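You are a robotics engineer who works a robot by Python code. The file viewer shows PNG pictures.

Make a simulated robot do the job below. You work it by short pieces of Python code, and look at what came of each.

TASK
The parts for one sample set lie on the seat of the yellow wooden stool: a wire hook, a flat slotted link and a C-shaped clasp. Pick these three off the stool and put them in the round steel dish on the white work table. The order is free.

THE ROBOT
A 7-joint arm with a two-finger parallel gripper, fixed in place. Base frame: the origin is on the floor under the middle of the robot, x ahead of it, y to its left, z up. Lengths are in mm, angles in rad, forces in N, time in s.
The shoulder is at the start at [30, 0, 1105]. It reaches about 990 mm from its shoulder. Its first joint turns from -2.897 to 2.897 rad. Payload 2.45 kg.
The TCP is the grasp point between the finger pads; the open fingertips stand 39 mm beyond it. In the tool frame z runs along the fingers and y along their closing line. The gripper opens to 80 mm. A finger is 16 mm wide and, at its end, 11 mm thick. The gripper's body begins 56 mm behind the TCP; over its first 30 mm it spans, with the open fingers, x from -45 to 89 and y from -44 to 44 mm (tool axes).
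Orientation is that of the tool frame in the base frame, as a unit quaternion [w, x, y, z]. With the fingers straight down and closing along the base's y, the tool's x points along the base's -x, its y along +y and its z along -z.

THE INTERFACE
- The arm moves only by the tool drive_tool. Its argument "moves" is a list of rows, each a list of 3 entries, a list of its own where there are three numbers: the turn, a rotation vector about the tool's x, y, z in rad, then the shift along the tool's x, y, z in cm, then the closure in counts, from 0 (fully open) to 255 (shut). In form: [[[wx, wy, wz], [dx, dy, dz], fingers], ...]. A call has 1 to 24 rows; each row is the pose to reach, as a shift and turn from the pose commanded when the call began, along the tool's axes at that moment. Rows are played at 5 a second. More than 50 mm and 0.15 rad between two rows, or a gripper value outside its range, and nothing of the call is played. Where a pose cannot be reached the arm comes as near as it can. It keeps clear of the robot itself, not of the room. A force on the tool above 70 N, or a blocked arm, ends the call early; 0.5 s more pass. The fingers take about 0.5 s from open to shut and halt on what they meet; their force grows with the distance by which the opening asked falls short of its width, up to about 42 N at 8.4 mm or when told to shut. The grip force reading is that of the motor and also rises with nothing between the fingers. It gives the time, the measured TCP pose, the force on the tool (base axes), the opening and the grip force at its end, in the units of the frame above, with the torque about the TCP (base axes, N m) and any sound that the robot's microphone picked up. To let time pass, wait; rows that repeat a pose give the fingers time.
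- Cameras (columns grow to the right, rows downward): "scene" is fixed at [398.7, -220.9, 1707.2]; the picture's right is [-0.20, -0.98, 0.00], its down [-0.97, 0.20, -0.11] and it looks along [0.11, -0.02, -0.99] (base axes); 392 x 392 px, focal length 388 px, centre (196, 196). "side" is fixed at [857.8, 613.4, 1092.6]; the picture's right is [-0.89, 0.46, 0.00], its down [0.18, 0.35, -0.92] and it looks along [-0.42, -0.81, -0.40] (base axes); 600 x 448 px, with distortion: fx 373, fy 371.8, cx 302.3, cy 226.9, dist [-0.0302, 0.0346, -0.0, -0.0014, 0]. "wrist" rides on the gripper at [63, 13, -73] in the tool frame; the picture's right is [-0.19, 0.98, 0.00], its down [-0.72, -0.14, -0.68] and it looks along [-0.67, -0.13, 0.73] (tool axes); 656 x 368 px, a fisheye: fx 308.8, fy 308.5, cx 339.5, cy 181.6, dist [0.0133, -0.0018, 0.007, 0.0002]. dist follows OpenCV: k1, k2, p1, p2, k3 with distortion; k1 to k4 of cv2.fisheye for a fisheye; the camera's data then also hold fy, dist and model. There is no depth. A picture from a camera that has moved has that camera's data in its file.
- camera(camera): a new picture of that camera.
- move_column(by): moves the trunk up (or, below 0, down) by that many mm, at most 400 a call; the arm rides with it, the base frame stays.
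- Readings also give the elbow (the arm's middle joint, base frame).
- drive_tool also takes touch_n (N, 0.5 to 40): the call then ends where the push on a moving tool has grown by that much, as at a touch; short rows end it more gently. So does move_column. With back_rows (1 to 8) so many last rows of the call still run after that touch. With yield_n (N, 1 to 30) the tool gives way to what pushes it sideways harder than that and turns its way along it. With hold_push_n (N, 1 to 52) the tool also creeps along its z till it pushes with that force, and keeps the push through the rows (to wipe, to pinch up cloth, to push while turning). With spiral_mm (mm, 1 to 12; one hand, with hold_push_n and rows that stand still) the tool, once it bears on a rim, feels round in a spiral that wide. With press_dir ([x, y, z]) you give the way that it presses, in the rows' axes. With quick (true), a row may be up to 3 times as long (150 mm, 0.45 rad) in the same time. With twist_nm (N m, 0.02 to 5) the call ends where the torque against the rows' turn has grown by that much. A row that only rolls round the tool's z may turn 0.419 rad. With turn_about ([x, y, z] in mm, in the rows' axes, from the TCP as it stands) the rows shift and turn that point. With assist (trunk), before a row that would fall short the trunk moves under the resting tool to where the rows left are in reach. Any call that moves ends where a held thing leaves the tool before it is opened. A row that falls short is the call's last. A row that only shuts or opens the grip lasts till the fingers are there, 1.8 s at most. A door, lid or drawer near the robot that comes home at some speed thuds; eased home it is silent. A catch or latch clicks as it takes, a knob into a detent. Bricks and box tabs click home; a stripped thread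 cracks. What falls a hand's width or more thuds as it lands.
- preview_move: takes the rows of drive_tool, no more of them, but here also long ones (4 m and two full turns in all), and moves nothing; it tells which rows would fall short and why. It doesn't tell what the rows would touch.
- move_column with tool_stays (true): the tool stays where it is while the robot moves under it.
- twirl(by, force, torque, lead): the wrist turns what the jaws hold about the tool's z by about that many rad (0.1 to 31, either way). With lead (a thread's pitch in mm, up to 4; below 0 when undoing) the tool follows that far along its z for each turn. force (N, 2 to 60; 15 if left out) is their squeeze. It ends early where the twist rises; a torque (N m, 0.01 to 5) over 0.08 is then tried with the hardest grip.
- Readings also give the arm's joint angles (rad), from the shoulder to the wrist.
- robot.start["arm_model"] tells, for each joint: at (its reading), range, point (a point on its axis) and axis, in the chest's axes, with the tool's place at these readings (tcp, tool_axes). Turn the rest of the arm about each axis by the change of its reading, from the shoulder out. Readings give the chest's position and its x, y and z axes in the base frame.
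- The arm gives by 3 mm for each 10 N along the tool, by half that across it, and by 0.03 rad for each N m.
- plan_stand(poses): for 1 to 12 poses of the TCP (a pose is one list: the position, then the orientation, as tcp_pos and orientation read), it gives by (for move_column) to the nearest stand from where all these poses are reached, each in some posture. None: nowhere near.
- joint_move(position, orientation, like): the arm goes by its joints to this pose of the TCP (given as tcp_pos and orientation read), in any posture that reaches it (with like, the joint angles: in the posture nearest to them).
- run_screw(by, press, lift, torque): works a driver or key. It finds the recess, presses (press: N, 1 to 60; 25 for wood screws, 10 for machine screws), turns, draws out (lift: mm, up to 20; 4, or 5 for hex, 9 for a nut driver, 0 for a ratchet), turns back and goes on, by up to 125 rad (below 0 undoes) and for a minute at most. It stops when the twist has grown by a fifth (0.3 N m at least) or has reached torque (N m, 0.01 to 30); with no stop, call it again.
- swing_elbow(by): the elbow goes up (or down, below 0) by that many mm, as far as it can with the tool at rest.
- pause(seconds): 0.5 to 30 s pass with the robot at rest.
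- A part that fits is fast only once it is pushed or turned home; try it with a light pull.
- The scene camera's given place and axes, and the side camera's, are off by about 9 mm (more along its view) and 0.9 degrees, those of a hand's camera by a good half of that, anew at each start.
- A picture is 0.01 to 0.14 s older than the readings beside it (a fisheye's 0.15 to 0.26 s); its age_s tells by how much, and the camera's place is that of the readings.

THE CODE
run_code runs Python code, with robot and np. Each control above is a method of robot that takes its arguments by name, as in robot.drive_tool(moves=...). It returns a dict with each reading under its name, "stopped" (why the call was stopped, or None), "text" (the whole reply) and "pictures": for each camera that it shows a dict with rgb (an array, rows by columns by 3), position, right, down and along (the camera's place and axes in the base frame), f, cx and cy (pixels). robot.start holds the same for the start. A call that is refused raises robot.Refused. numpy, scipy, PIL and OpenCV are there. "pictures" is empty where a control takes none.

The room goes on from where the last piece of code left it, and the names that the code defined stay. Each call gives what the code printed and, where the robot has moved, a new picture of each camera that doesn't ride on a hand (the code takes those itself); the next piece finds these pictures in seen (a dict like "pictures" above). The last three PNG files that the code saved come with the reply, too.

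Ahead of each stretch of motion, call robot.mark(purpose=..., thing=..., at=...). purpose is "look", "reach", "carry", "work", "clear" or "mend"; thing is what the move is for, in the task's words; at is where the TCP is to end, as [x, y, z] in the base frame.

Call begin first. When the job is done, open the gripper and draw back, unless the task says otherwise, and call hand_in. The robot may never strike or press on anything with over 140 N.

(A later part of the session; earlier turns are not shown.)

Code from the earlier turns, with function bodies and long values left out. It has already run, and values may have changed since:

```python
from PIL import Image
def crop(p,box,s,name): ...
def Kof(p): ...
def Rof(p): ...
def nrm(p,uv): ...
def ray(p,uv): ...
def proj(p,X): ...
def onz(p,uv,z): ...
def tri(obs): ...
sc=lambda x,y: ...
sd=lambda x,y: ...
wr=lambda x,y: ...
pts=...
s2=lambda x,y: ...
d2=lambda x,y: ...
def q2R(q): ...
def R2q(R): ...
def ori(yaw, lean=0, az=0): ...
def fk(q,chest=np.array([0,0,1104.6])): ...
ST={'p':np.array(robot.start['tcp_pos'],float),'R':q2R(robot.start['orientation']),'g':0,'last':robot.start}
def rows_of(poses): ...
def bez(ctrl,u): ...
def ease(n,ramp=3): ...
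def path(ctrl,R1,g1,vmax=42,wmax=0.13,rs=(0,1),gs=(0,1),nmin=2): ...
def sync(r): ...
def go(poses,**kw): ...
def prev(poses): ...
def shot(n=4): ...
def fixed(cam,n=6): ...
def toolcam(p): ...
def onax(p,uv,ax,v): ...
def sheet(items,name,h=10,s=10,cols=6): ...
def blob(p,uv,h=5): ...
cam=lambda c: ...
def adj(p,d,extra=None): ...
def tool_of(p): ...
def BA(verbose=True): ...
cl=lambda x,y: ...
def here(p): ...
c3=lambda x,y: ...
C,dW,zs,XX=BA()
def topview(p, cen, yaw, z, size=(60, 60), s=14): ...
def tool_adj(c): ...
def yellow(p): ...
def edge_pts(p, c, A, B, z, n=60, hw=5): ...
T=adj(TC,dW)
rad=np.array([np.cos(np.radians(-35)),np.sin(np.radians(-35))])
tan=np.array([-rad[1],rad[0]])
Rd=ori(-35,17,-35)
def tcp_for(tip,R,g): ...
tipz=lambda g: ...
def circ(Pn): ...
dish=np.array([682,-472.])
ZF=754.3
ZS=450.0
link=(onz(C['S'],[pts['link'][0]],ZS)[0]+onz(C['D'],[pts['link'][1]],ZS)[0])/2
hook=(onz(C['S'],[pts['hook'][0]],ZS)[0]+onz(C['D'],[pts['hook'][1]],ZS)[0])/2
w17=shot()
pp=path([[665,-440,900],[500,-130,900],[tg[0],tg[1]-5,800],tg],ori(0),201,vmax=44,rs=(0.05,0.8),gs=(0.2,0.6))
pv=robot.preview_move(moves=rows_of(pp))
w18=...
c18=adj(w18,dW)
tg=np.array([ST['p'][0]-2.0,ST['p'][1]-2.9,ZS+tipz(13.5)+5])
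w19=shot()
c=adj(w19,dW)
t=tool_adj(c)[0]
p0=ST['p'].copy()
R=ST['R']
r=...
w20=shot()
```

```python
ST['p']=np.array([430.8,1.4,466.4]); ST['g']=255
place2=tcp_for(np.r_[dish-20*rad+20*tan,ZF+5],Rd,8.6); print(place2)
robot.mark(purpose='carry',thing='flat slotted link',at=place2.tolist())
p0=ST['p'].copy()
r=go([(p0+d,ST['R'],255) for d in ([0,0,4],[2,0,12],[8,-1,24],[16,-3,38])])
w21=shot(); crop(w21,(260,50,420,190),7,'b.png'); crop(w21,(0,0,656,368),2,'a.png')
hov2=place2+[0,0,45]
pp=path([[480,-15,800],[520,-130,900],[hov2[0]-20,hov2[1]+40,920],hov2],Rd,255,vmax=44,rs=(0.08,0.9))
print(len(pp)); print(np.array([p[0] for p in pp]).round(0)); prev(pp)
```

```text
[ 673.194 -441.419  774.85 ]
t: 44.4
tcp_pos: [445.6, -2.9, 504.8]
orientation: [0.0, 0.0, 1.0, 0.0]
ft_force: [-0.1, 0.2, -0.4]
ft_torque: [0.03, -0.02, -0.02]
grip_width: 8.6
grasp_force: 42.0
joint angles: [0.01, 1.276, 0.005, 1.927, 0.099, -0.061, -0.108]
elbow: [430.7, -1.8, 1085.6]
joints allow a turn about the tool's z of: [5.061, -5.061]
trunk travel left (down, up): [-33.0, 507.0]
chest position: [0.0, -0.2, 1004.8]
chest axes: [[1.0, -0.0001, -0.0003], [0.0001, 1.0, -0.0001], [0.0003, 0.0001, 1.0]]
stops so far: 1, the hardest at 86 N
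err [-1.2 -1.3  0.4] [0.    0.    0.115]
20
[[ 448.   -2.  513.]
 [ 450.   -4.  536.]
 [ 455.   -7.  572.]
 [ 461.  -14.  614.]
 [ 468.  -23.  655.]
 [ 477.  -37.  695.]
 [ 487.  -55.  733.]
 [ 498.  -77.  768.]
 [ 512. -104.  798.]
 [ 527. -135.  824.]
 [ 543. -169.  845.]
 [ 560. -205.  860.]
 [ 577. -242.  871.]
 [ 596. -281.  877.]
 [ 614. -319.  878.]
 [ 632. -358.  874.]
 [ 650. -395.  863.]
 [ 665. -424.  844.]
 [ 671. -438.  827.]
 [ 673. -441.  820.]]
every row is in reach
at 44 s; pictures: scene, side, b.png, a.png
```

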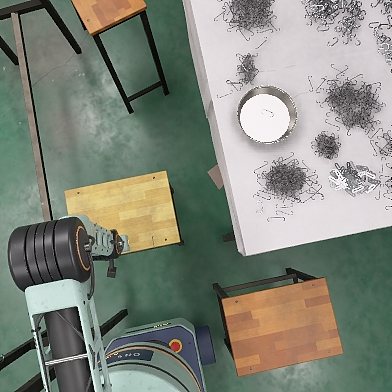

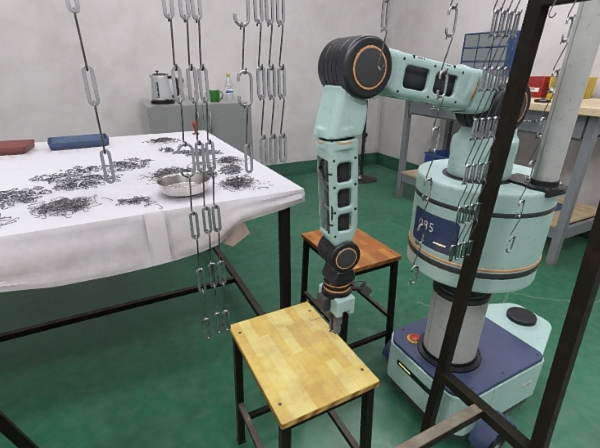

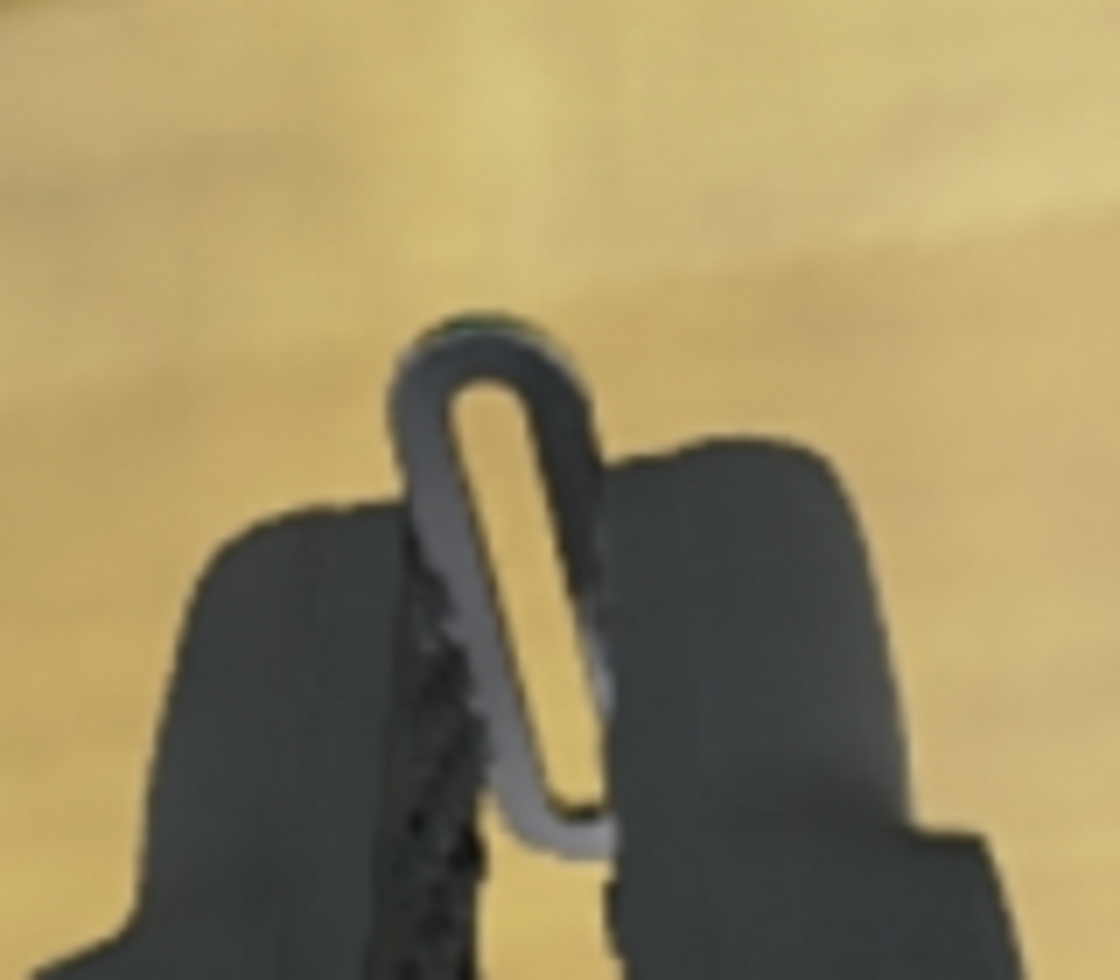

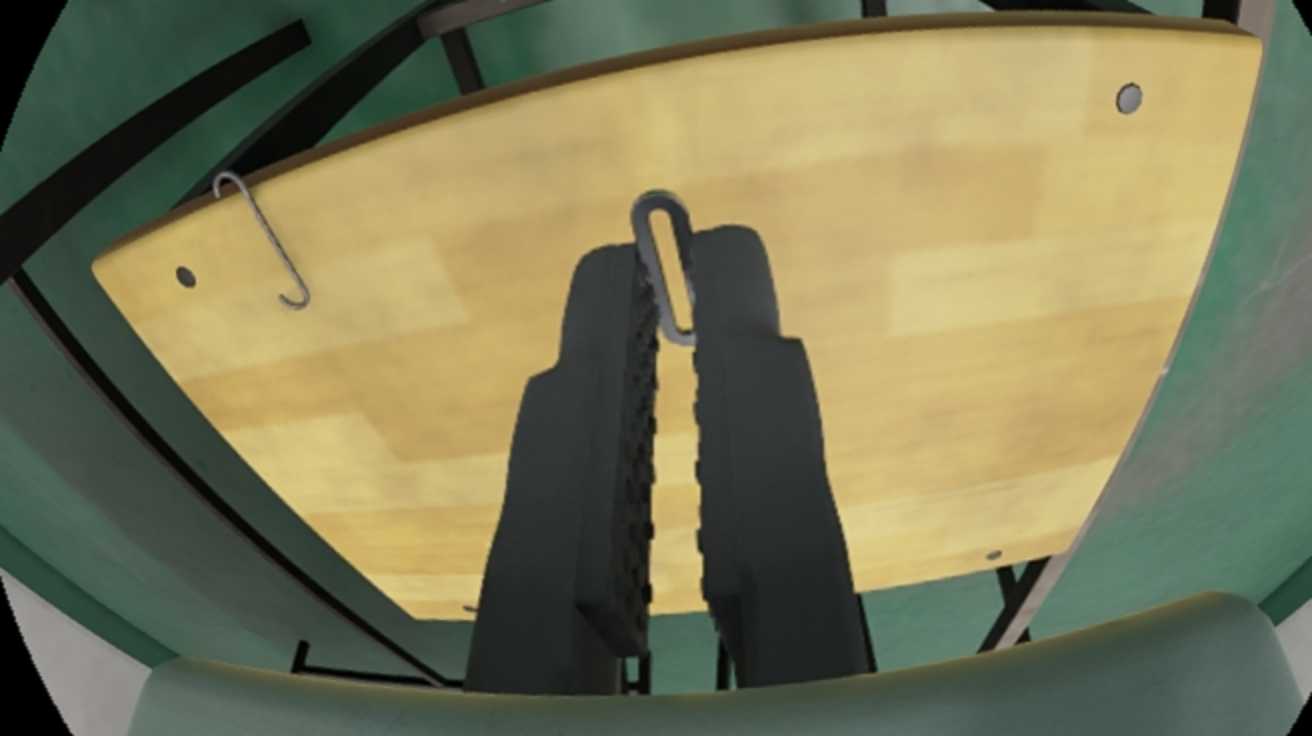

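```python
pq=pp[:18]+[(place2+d,Rd,255) for d in ([-2,4,48],[0,0.5,29],[0,0,15],[0,0,6],[0,0,2])]
r=go(pq)
w22=shot(); crop(w22,(0,0,656,368),2,'a.png')
```

```text
t: 49.4
tcp_pos: [674.4, -440.4, 777.2]
orientation: [0.141, 0.296, 0.944, -0.044]
ft_force: [0.0, 0.1, 0.1]
ft_torque: [0.03, 0.03, 0.01]
grip_width: 8.6
grasp_force: 41.6
joint angles: [0.522, 1.138, -0.169, 1.009, 0.22, 0.714, -0.108]
elbow: [361.4, -195.9, 1139.9]
joints allow a turn about the tool's z of: [3.491, -3.316]
trunk travel left (down, up): [-33.0, 507.0]
chest position: [0.0, -0.4, 1004.8]
chest axes: [[1.0, -0.0001, -0.0004], [0.0001, 1.0, 0.0002], [0.0004, -0.0002, 1.0]]
stops so far: 1, the hardest at 86 N
err [1.206 1.019 0.35 ] [0.028 0.001 0.185]
at 49 s; pictures: scene, side, a.png
```

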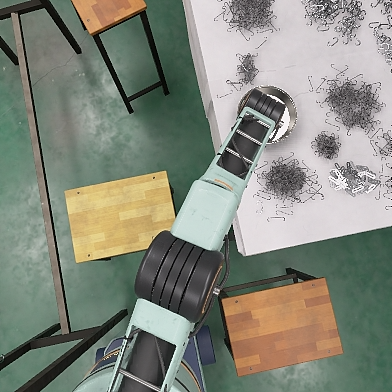

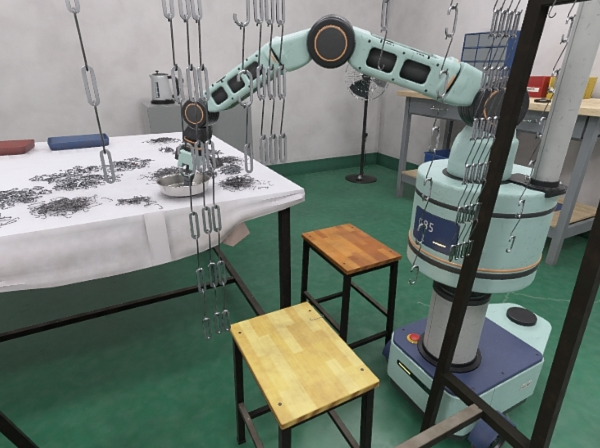

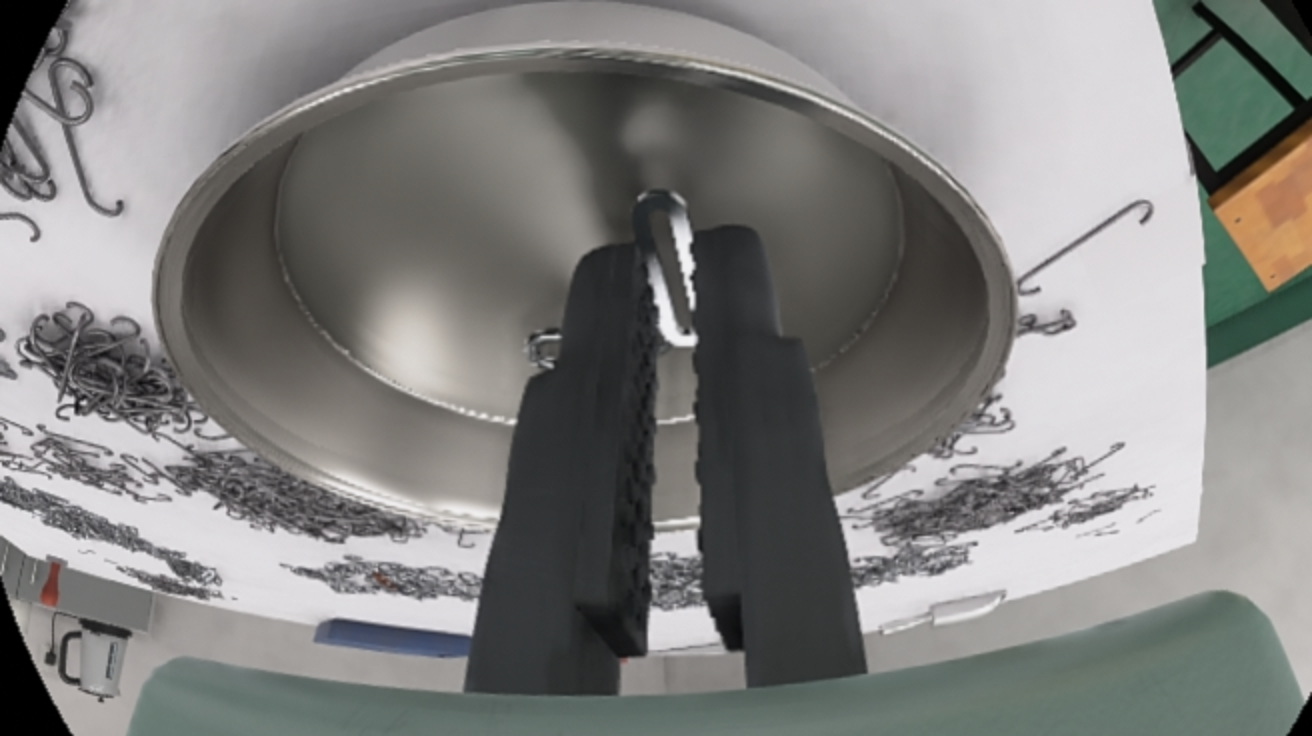

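```python
p0=ST['p'].copy()
robot.mark(purpose='clear',thing='flat slotted link',at=(p0+[-3,3,55]).tolist())
r=go([(p0+d,Rd,g) for d,g in [([0,0,0],207),([0,0,6],207),([0,0,20],207),([-1,1,38],207),([-3,3,55],207)]])
w23=shot(); crop(w23,(0,0,656,368),2,'a.png')
tg=np.array([434.8,-101.6,ZS+tipz(5.5)+25])
pp=path([[655,-410,900],[490,-190,900],[tg[0],tg[1]-3,800],tg],ori(0),238,vmax=44,rs=(0.05,0.8),gs=(0.4,0.401))
print(len(pp)); print(np.array([np.r_[p[0],p[2]] for p in pp]).round(0)); pv=robot.preview_move(moves=rows_of(pp)); print(pv['text'])
ok=all(p[0][2]>815 or p[0][1]>-215 for p in pp); print(ok)
if ok and not r['stopped'] and r['grip_width']>12 and pv['text']=='every row is in reach':
    robot.mark(purpose='reach',thing='wire hook',at=tg.tolist())
    r=go(pp); w24=shot(); crop(w24,(0,0,656,368),2,'b.png')
    c=adj(w24,dW); t=tool_adj(c)[0]; print(t); Image.fromarray(topview(c,t,0,ZS+.9,(60,60))).save('c.png')
```

```text
t: 51.4
tcp_pos: [670.0, -438.7, 832.2]
orientation: [0.141, 0.296, 0.944, -0.044]
ft_force: [-0.2, 0.5, 0.9]
ft_torque: [0.03, 0.01, 0.02]
grip_width: 15.1
grasp_force: 0.0
joint angles: [0.515, 1.049, -0.178, 1.038, 0.211, 0.773, -0.105]
elbow: [351.7, -188.5, 1168.6]
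joints allow a turn about the tool's z of: [3.491, -3.316]
trunk travel left (down, up): [-33.0, 507.0]
chest position: [0.0, -0.4, 1004.8]
chest axes: [[1.0, -0.0001, -0.0004], [0.0001, 1.0, 0.0001], [0.0004, -0.0001, 1.0]]
stops so far: 1, the hardest at 86 N
err [-0.194 -0.281  0.35 ] [0.028 0.001 0.185]
19
[[ 668. -435.  839.  207.]
 [ 658. -420.  853.  207.]
 [ 639. -392.  866.  207.]
 [ 615. -359.  872.  207.]
 [ 590. -324.  872.  207.]
 [ 566. -291.  867.  207.]
 [ 542. -258.  857.  207.]
 [ 520. -226.  841.  238.]
 [ 499. -197.  818.  238.]
 [ 482. -172.  790.  238.]
 [ 467. -151.  757.  238.]
 [ 456. -134.  720.  238.]
 [ 447. -122.  681.  238.]
 [ 442. -113.  640.  238.]
 [ 438. -108.  599.  238.]
 [ 436. -104.  557.  238.]
 [ 435. -102.  521.  238.]
 [ 435. -102.  499.  238.]
 [ 435. -102.  490.  238.]]
every row is in reach
True
t: 55.6
tcp_pos: [435.6, -100.8, 490.8]
orientation: [-0.002, 0.0, 1.0, 0.001]
ft_force: [0.8, 0.2, 0.9]
ft_torque: [-0.01, 0.03, 0.0]
grip_width: 6.5
grasp_force: 0.0
joint angles: [0.255, 1.312, 0.007, 1.892, 0.049, -0.061, -0.3]
elbow: [417.2, -101.8, 1068.2]
joints allow a turn about the tool's z of: [5.236, -4.887]
trunk travel left (down, up): [-33.0, 507.0]
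chest position: [0.0, -0.3, 1004.8]
chest axes: [[1.0, -0.0001, -0.0003], [0.0001, 1.0, 0.0], [0.0003, 0.0, 1.0]]
stops so far: 1, the hardest at 86 N
err [0.8   0.8   0.532] [ 0.115  0.229 -0.   ]
[ 434.418 -102.363  489.489]
at 56 s; pictures: scene, side, a.png, b.png, c.png
```

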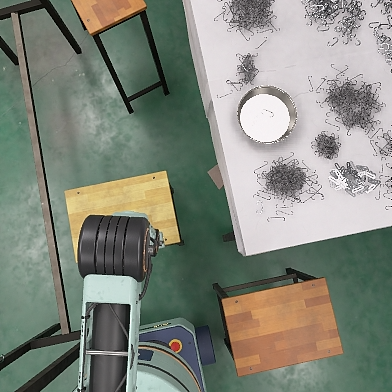

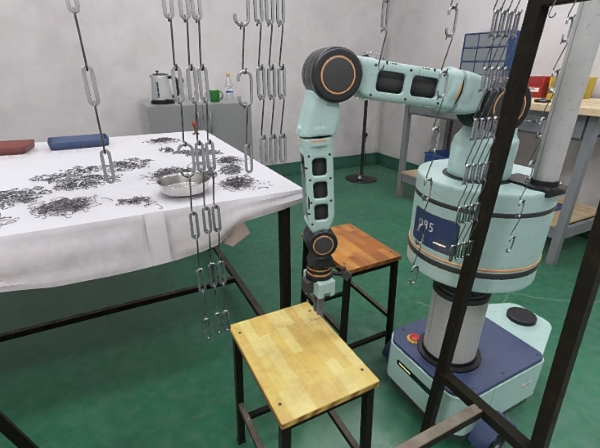

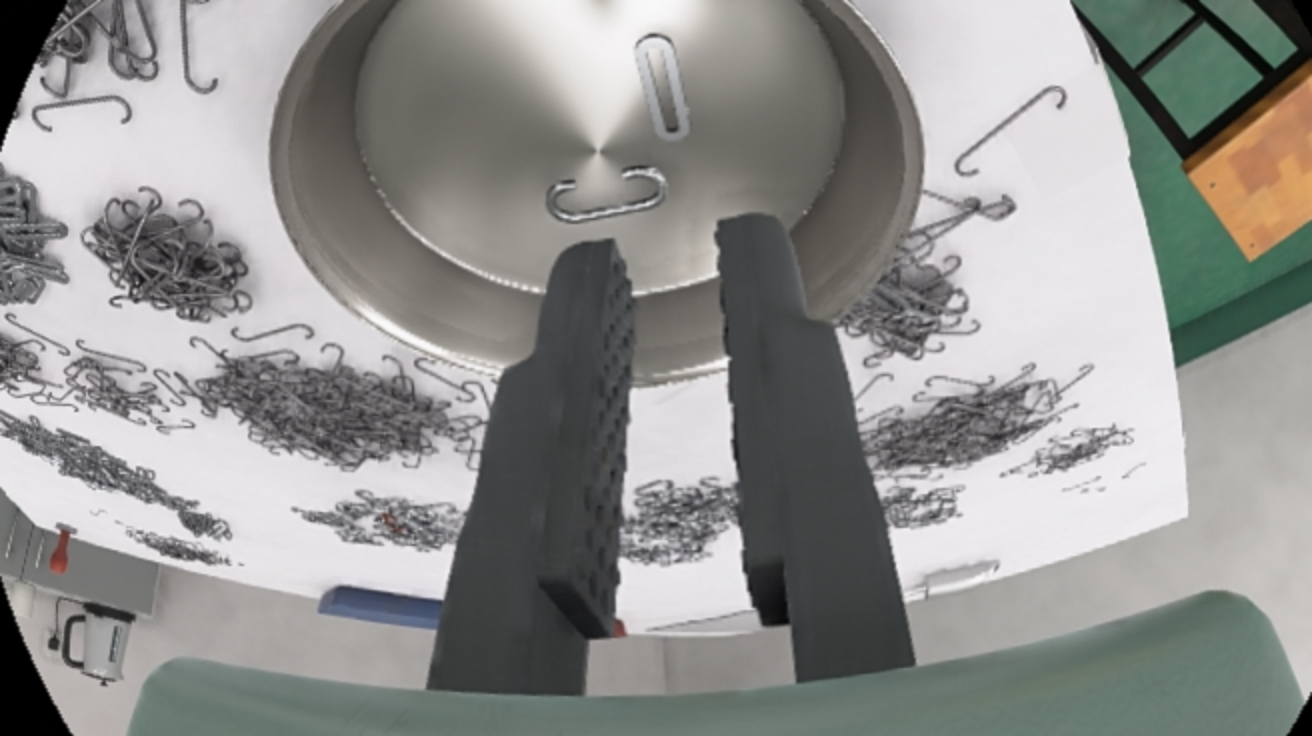

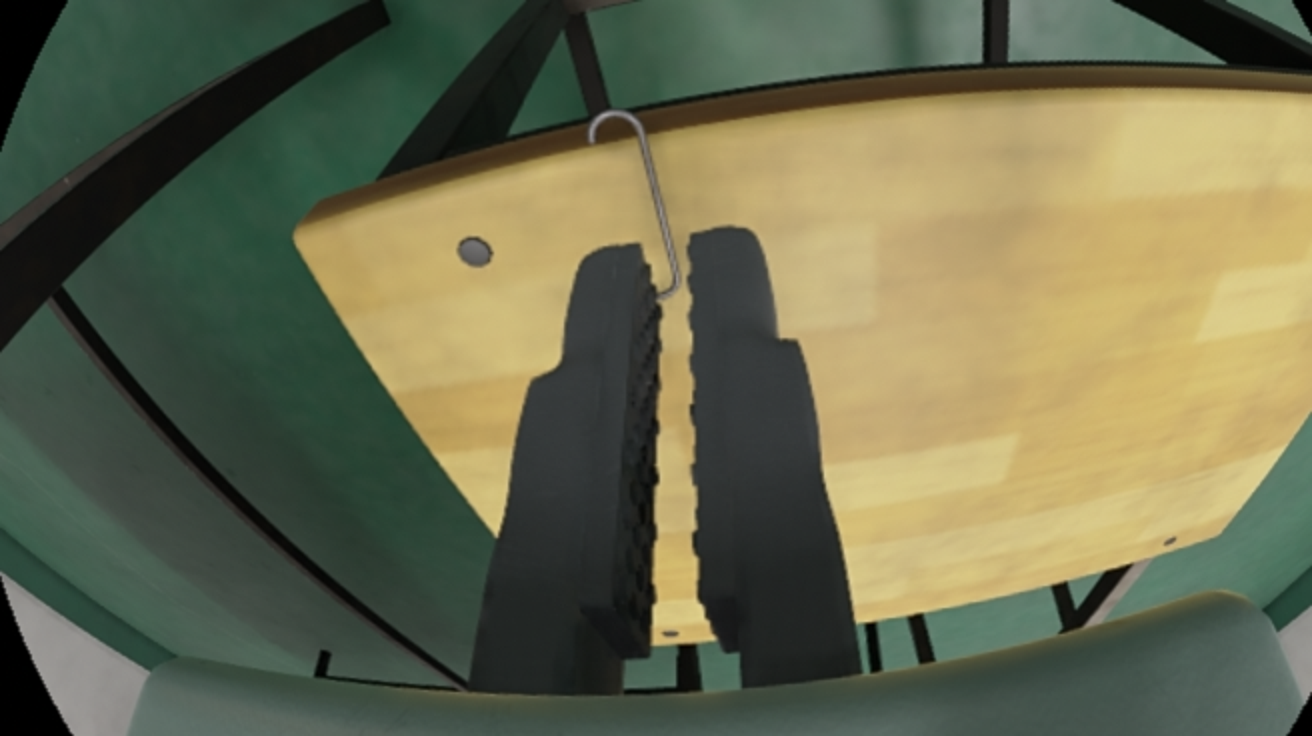

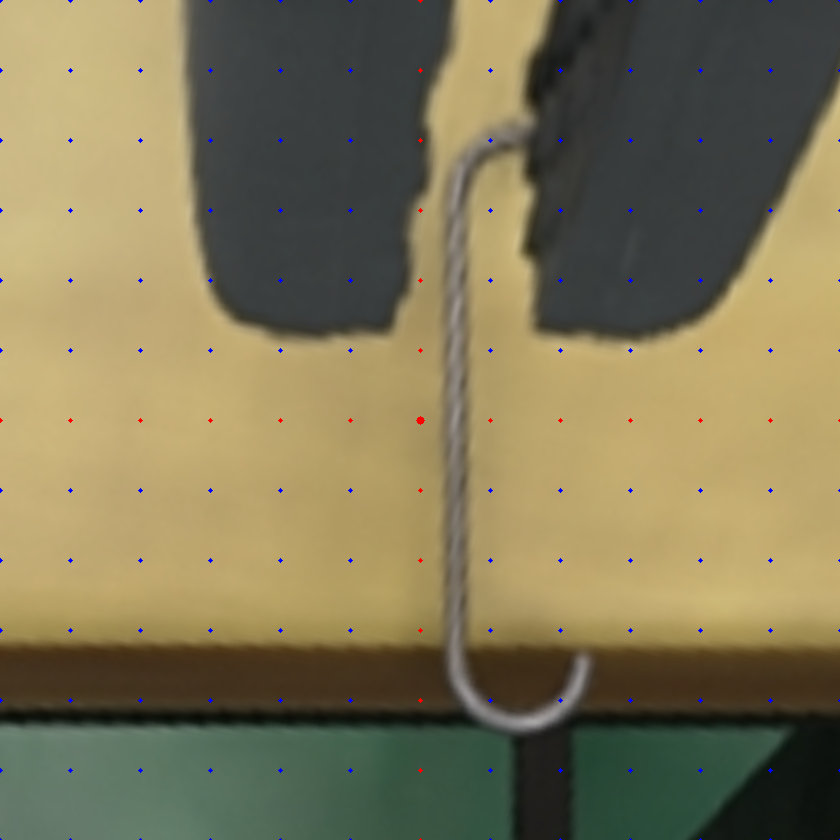

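```python
tg=np.array([ST['p'][0],ST['p'][1]-2.4,ZS+tipz(3.5)+4.5])
robot.mark(purpose='reach',thing='wire hook',at=[tg[0],tg[1],ZS+tipz(1.5)])
r=go(path([[tg[0],tg[1],482],tg],ori(0),244,vmax=7,gs=(0,0.01)))
w25=shot(); c=adj(w25,dW); t=tool_adj(c)[0]; print(t); Image.fromarray(topview(c,t,0,ZS+.8,(40,50),20)).save('a.png'); crop(w25,(290,60,380,170),9,'b.png')
```

```text
t: 57.3
tcp_pos: [436.6, -104.6, 469.1]
orientation: [-0.002, 0.001, 1.0, 0.002]
ft_force: [0.4, -0.5, 0.1]
ft_torque: [-0.01, 0.0, 0.01]
grip_width: 3.4
grasp_force: 0.1
joint angles: [0.26, 1.363, 0.007, 1.847, 0.044, -0.065, -0.302]
elbow: [423.5, -102.7, 1049.7]
joints allow a turn about the tool's z of: [5.236, -4.887]
trunk travel left (down, up): [-33.0, 507.0]
chest position: [0.0, -0.3, 1004.8]
chest axes: [[1.0, -0.0001, -0.0003], [0.0001, 1.0, 0.0], [0.0003, 0.0, 1.0]]
stops so far: 1, the hardest at 86 N
err [ 1.8   -0.6   -0.028] [ 0.229  0.229 -0.115]
[ 435.692 -103.553  468.162]
at 57 s; pictures: scene, side, a.png, b.png
```

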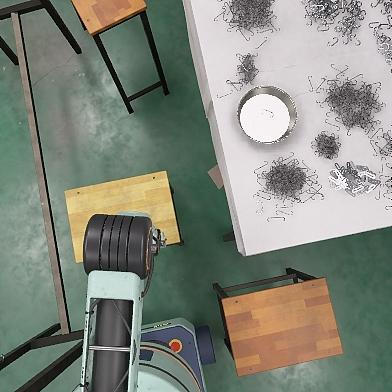

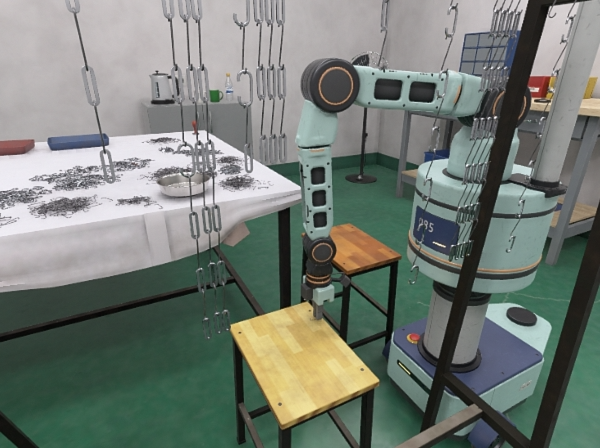

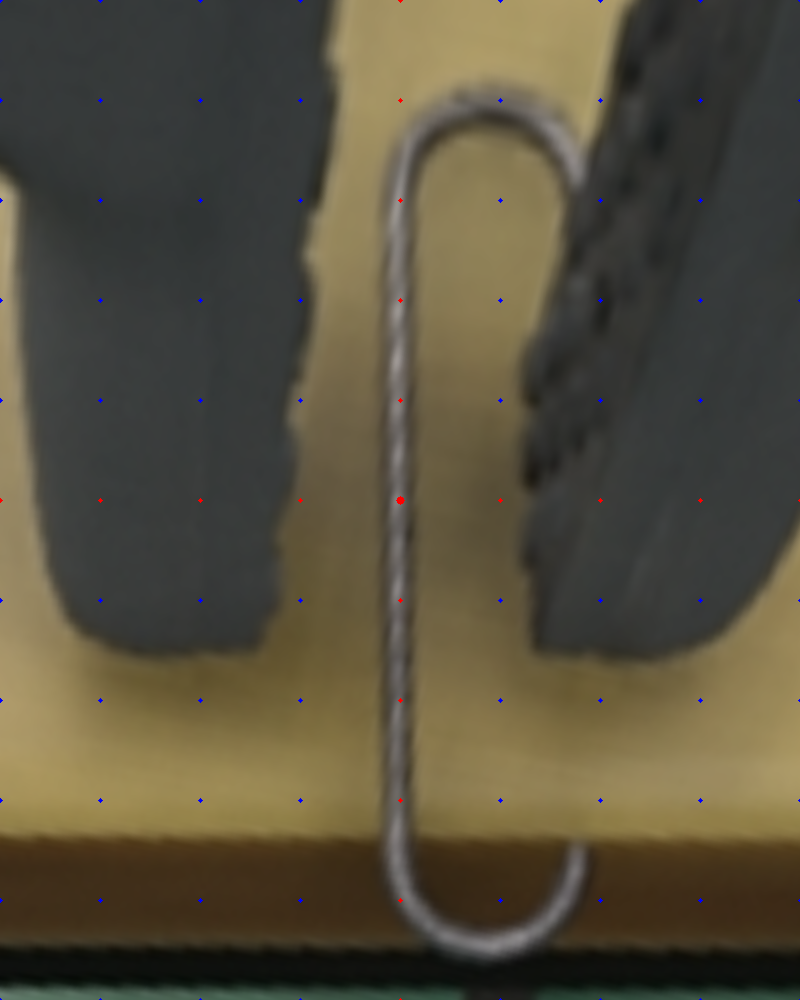

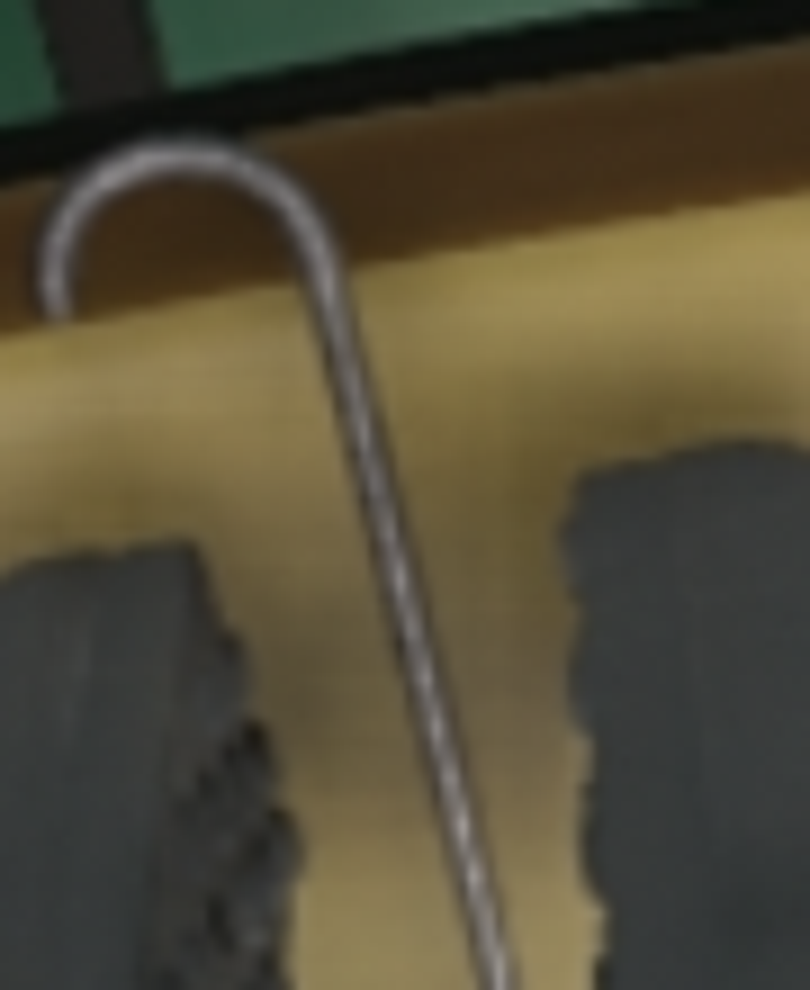

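```python
p0=ST['p'].copy(); R=ST['R']
r=go([(p0+[0,0,z],R,244) for z in [-1.2,-2.5,-3.6,-4.6,-5.6,-6.5]])
w26=shot(); c=adj(w26,dW); t=tool_adj(c)[0]; print(t); Image.fromarray(topview(c,t,0,t[2]-tipz(r['grip_width'])+.8,(40,50),20)).save('a.png'); crop(w26,(290,60,380,170),9,'b.png')
```

```text
t: 58.8
tcp_pos: [435.1, -104.1, 464.5]
orientation: [-0.002, 0.001, 1.0, 0.001]
ft_force: [-1.0, -1.7, 4.0]
ft_torque: [-0.08, 0.0, 0.0]
grip_width: 2.9
grasp_force: 0.0
joint angles: [0.257, 1.374, 0.005, 1.836, 0.045, -0.066, -0.3]
elbow: [422.0, -101.2, 1046.3]
joints allow a turn about the tool's z of: [5.236, -4.887]
trunk travel left (down, up): [-33.0, 507.0]
chest position: [-0.3, -0.3, 1004.8]
chest axes: [[1.0, -0.0001, 0.0], [0.0001, 1.0, 0.0], [0.0, 0.0, 1.0]]
stops so far: 1, the hardest at 86 N
err [ 0.3   -0.1    1.872] [ 0.115  0.229 -0.115]
[ 435.539 -104.987  463.708]
at 59 s; pictures: scene, side, a.png, b.png
```

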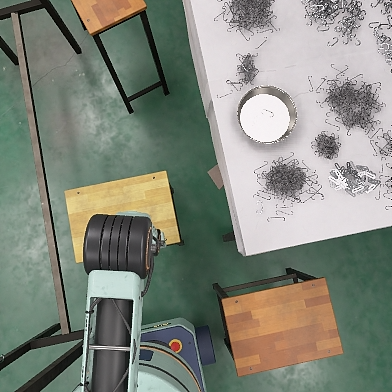

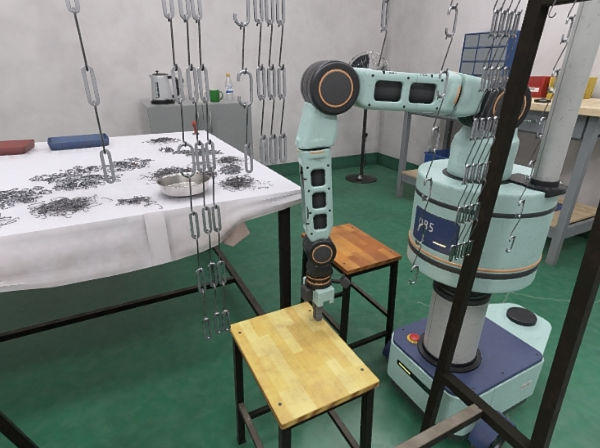

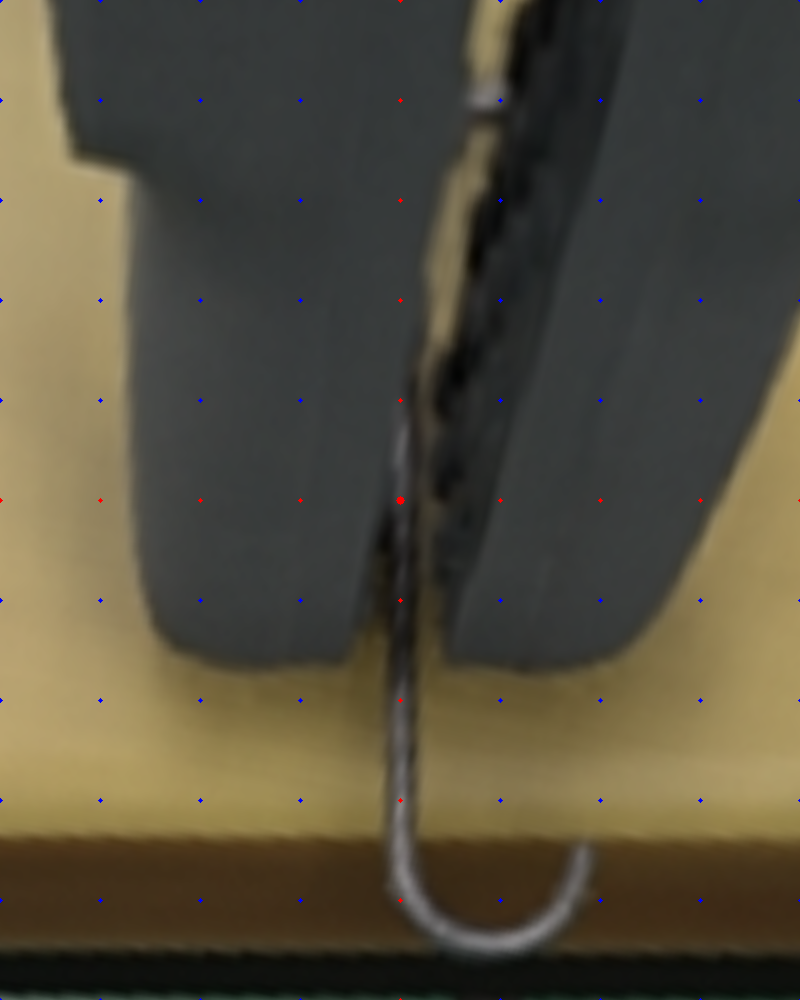

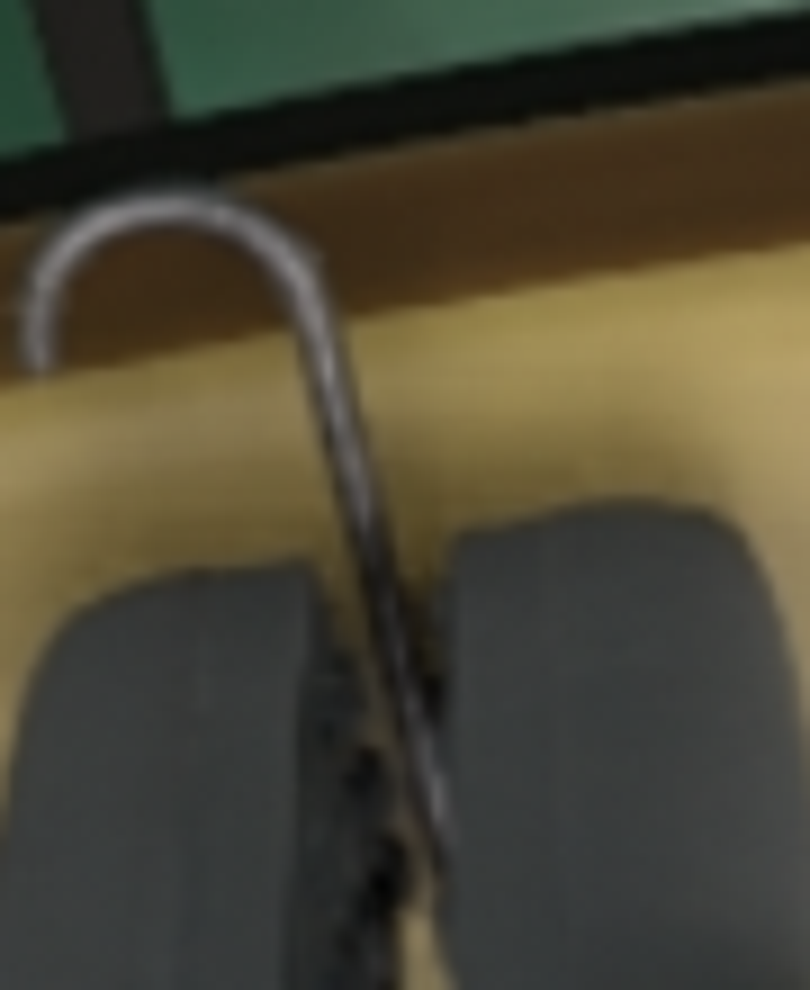

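```python
r=go([(p0+[0,0,-7.3],R,244),(p0+[0,0,-7.6],R,255)])
w27=shot(); crop(w27,(290,60,380,170),9,'b.png')
```

```text
t: 59.6
tcp_pos: [436.7, -104.0, 465.0]
orientation: [0.0, 0.001, 1.0, 0.0]
ft_force: [0.9, -2.3, 8.1]
ft_torque: [-0.04, -0.01, 0.02]
grip_width: 1.5
grasp_force: 37.5
joint angles: [0.255, 1.375, 0.003, 1.836, 0.047, -0.07, -0.298]
elbow: [423.4, -102.8, 1046.2]
joints allow a turn about the tool's z of: [5.236, -4.887]
trunk travel left (down, up): [-33.0, 507.0]
chest position: [-0.3, -0.3, 1004.8]
chest axes: [[1.0, -0.0001, 0.0], [0.0001, 1.0, 0.0], [0.0, 0.0, 1.0]]
stops so far: 1, the hardest at 86 N
err [1.9   0.    3.472] [ 0.     0.    -0.115]
at 60 s; pictures: scene, side, b.png
```

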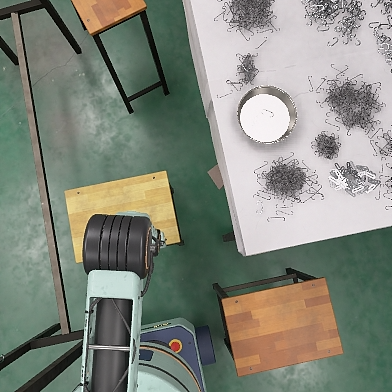

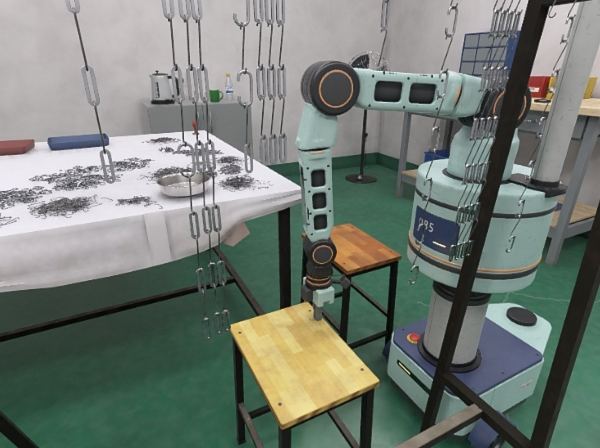

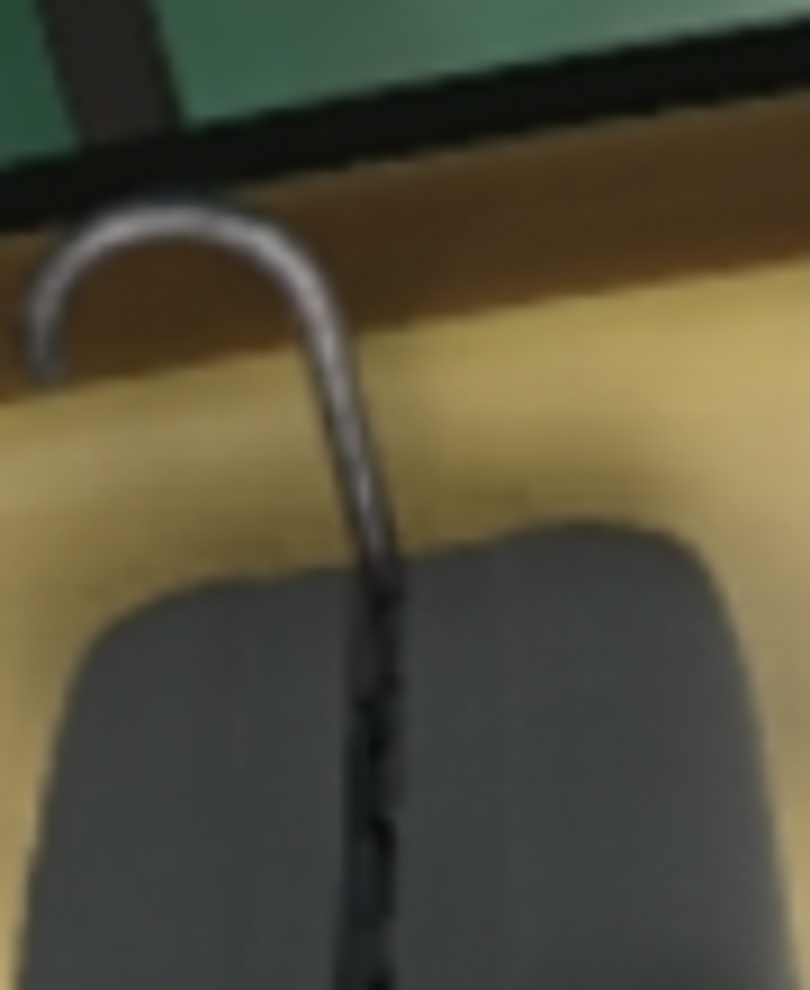

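```python
place3=tcp_for(np.r_[dish-18*rad-16*tan,ZF+9],Rd,1.5); print(place3)
robot.mark(purpose='carry',thing='wire hook',at=place3.tolist())
p0=ST['p'].copy()
r=go([(p0+d,ST['R'],255) for d in ([0,0,4],[0,0,10],[4,0,20],[11,0,32],[18,0,44])])
w28=shot(); crop(w28,(290,60,380,170),9,'b.png'); crop(w28,(0,0,656,368),2,'a.png')
hov3=place3+[0,0,45]
pp=path([[480,-105,800],[510,-170,910],[hov3[0]-20,hov3[1]+40,920],hov3],Rd,255,vmax=44,rs=(0.08,0.9))
pq=pp[:-2]+[(place3+d,Rd,255) for d in ([-2,4,48],[0,0.5,29],[0,0,14],[0,0,5],[0,0,0])]
print(len(pq)); print(np.array([p[0] for p in pq]).round(0)); prev(pq)
```

```text
[ 654.728 -472.436  776.677]
t: 61.1
tcp_pos: [452.7, -103.6, 505.4]
orientation: [-0.001, 0.0, 1.0, 0.001]
ft_force: [-0.8, 0.0, -0.7]
ft_torque: [0.02, -0.01, 0.02]
grip_width: 1.5
grasp_force: 37.6
joint angles: [0.243, 1.278, 0.002, 1.873, 0.051, -0.007, -0.291]
elbow: [415.6, -96.0, 1082.4]
joints allow a turn about the tool's z of: [5.411, -4.887]
trunk travel left (down, up): [-33.0, 507.0]
chest position: [0.0, -0.3, 1004.8]
chest axes: [[1.0, -0.0001, -0.0003], [0.0001, 1.0, 0.0], [0.0003, 0.0, 1.0]]
stops so far: 1, the hardest at 86 N
err [-0.1    0.4   -0.128] [0.115 0.115 0.   ]
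22
[[ 454. -104.  514.]
 [ 456. -104.  537.]
 [ 460. -106.  573.]
 [ 465. -109.  616.]
 [ 470. -115.  658.]
 [ 478. -123.  699.]
 [ 486. -136.  738.]
 [ 497. -154.  776.]
 [ 510. -178.  809.]
 [ 525. -206.  836.]
 [ 542. -240.  857.]
 [ 560. -276.  871.]
 [ 578. -313.  879.]
 [ 596. -352.  881.]
 [ 615. -390.  877.]
 [ 633. -427.  865.]
 [ 646. -455.  846.]
 [ 653. -468.  825.]
 [ 655. -472.  806.]
 [ 655. -472.  791.]
 [ 655. -472.  782.]
 [ 655. -472.  777.]]
every row is in reach
at 61 s; pictures: scene, side, b.png, a.png
```

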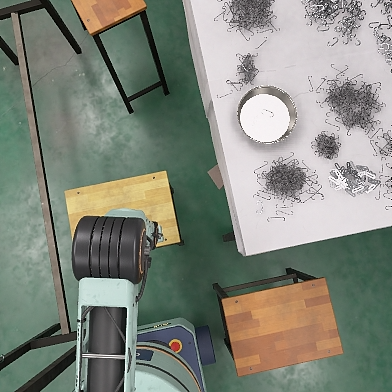

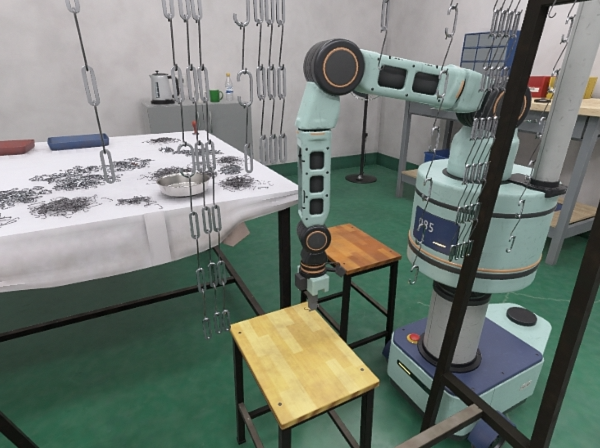

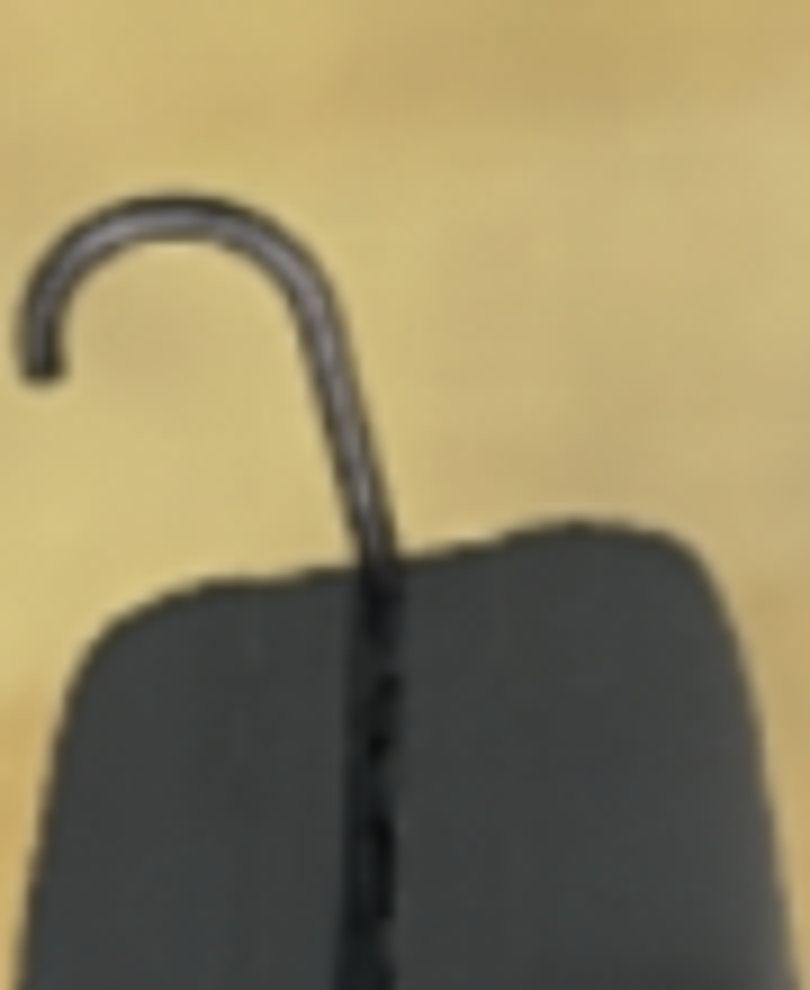

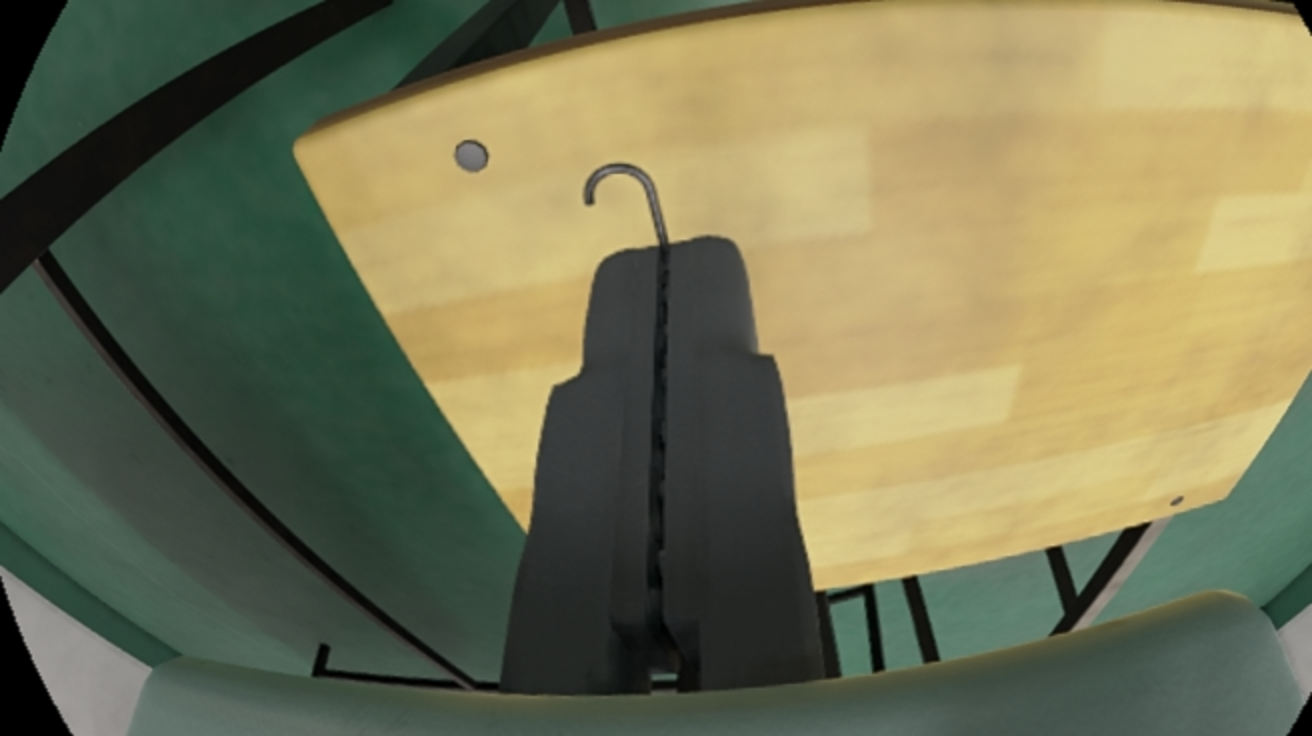

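```python
r=go(pq)
w29=shot(); crop(w29,(0,0,656,368),2,'a.png')
```

```text
t: 66.0
tcp_pos: [654.0, -472.7, 777.4]
orientation: [0.142, 0.298, 0.943, -0.044]
ft_force: [0.1, 0.5, 1.1]
ft_torque: [0.0, 0.02, 0.01]
grip_width: 1.5
grasp_force: 37.5
joint angles: [0.567, 1.147, -0.185, 0.991, 0.258, 0.723, -0.175]
elbow: [349.6, -211.9, 1135.6]
joints allow a turn about the tool's z of: [3.491, -3.316]
trunk travel left (down, up): [-33.0, 507.0]
chest position: [0.0, -0.4, 1004.8]
chest axes: [[1.0, -0.0001, -0.0004], [0.0001, 1.0, 0.0001], [0.0004, -0.0001, 1.0]]
stops so far: 1, the hardest at 86 N
err [-0.728 -0.264  0.723] [ 0.022 -0.134 -0.06 ]
at 66 s; pictures: scene, side, a.png
```

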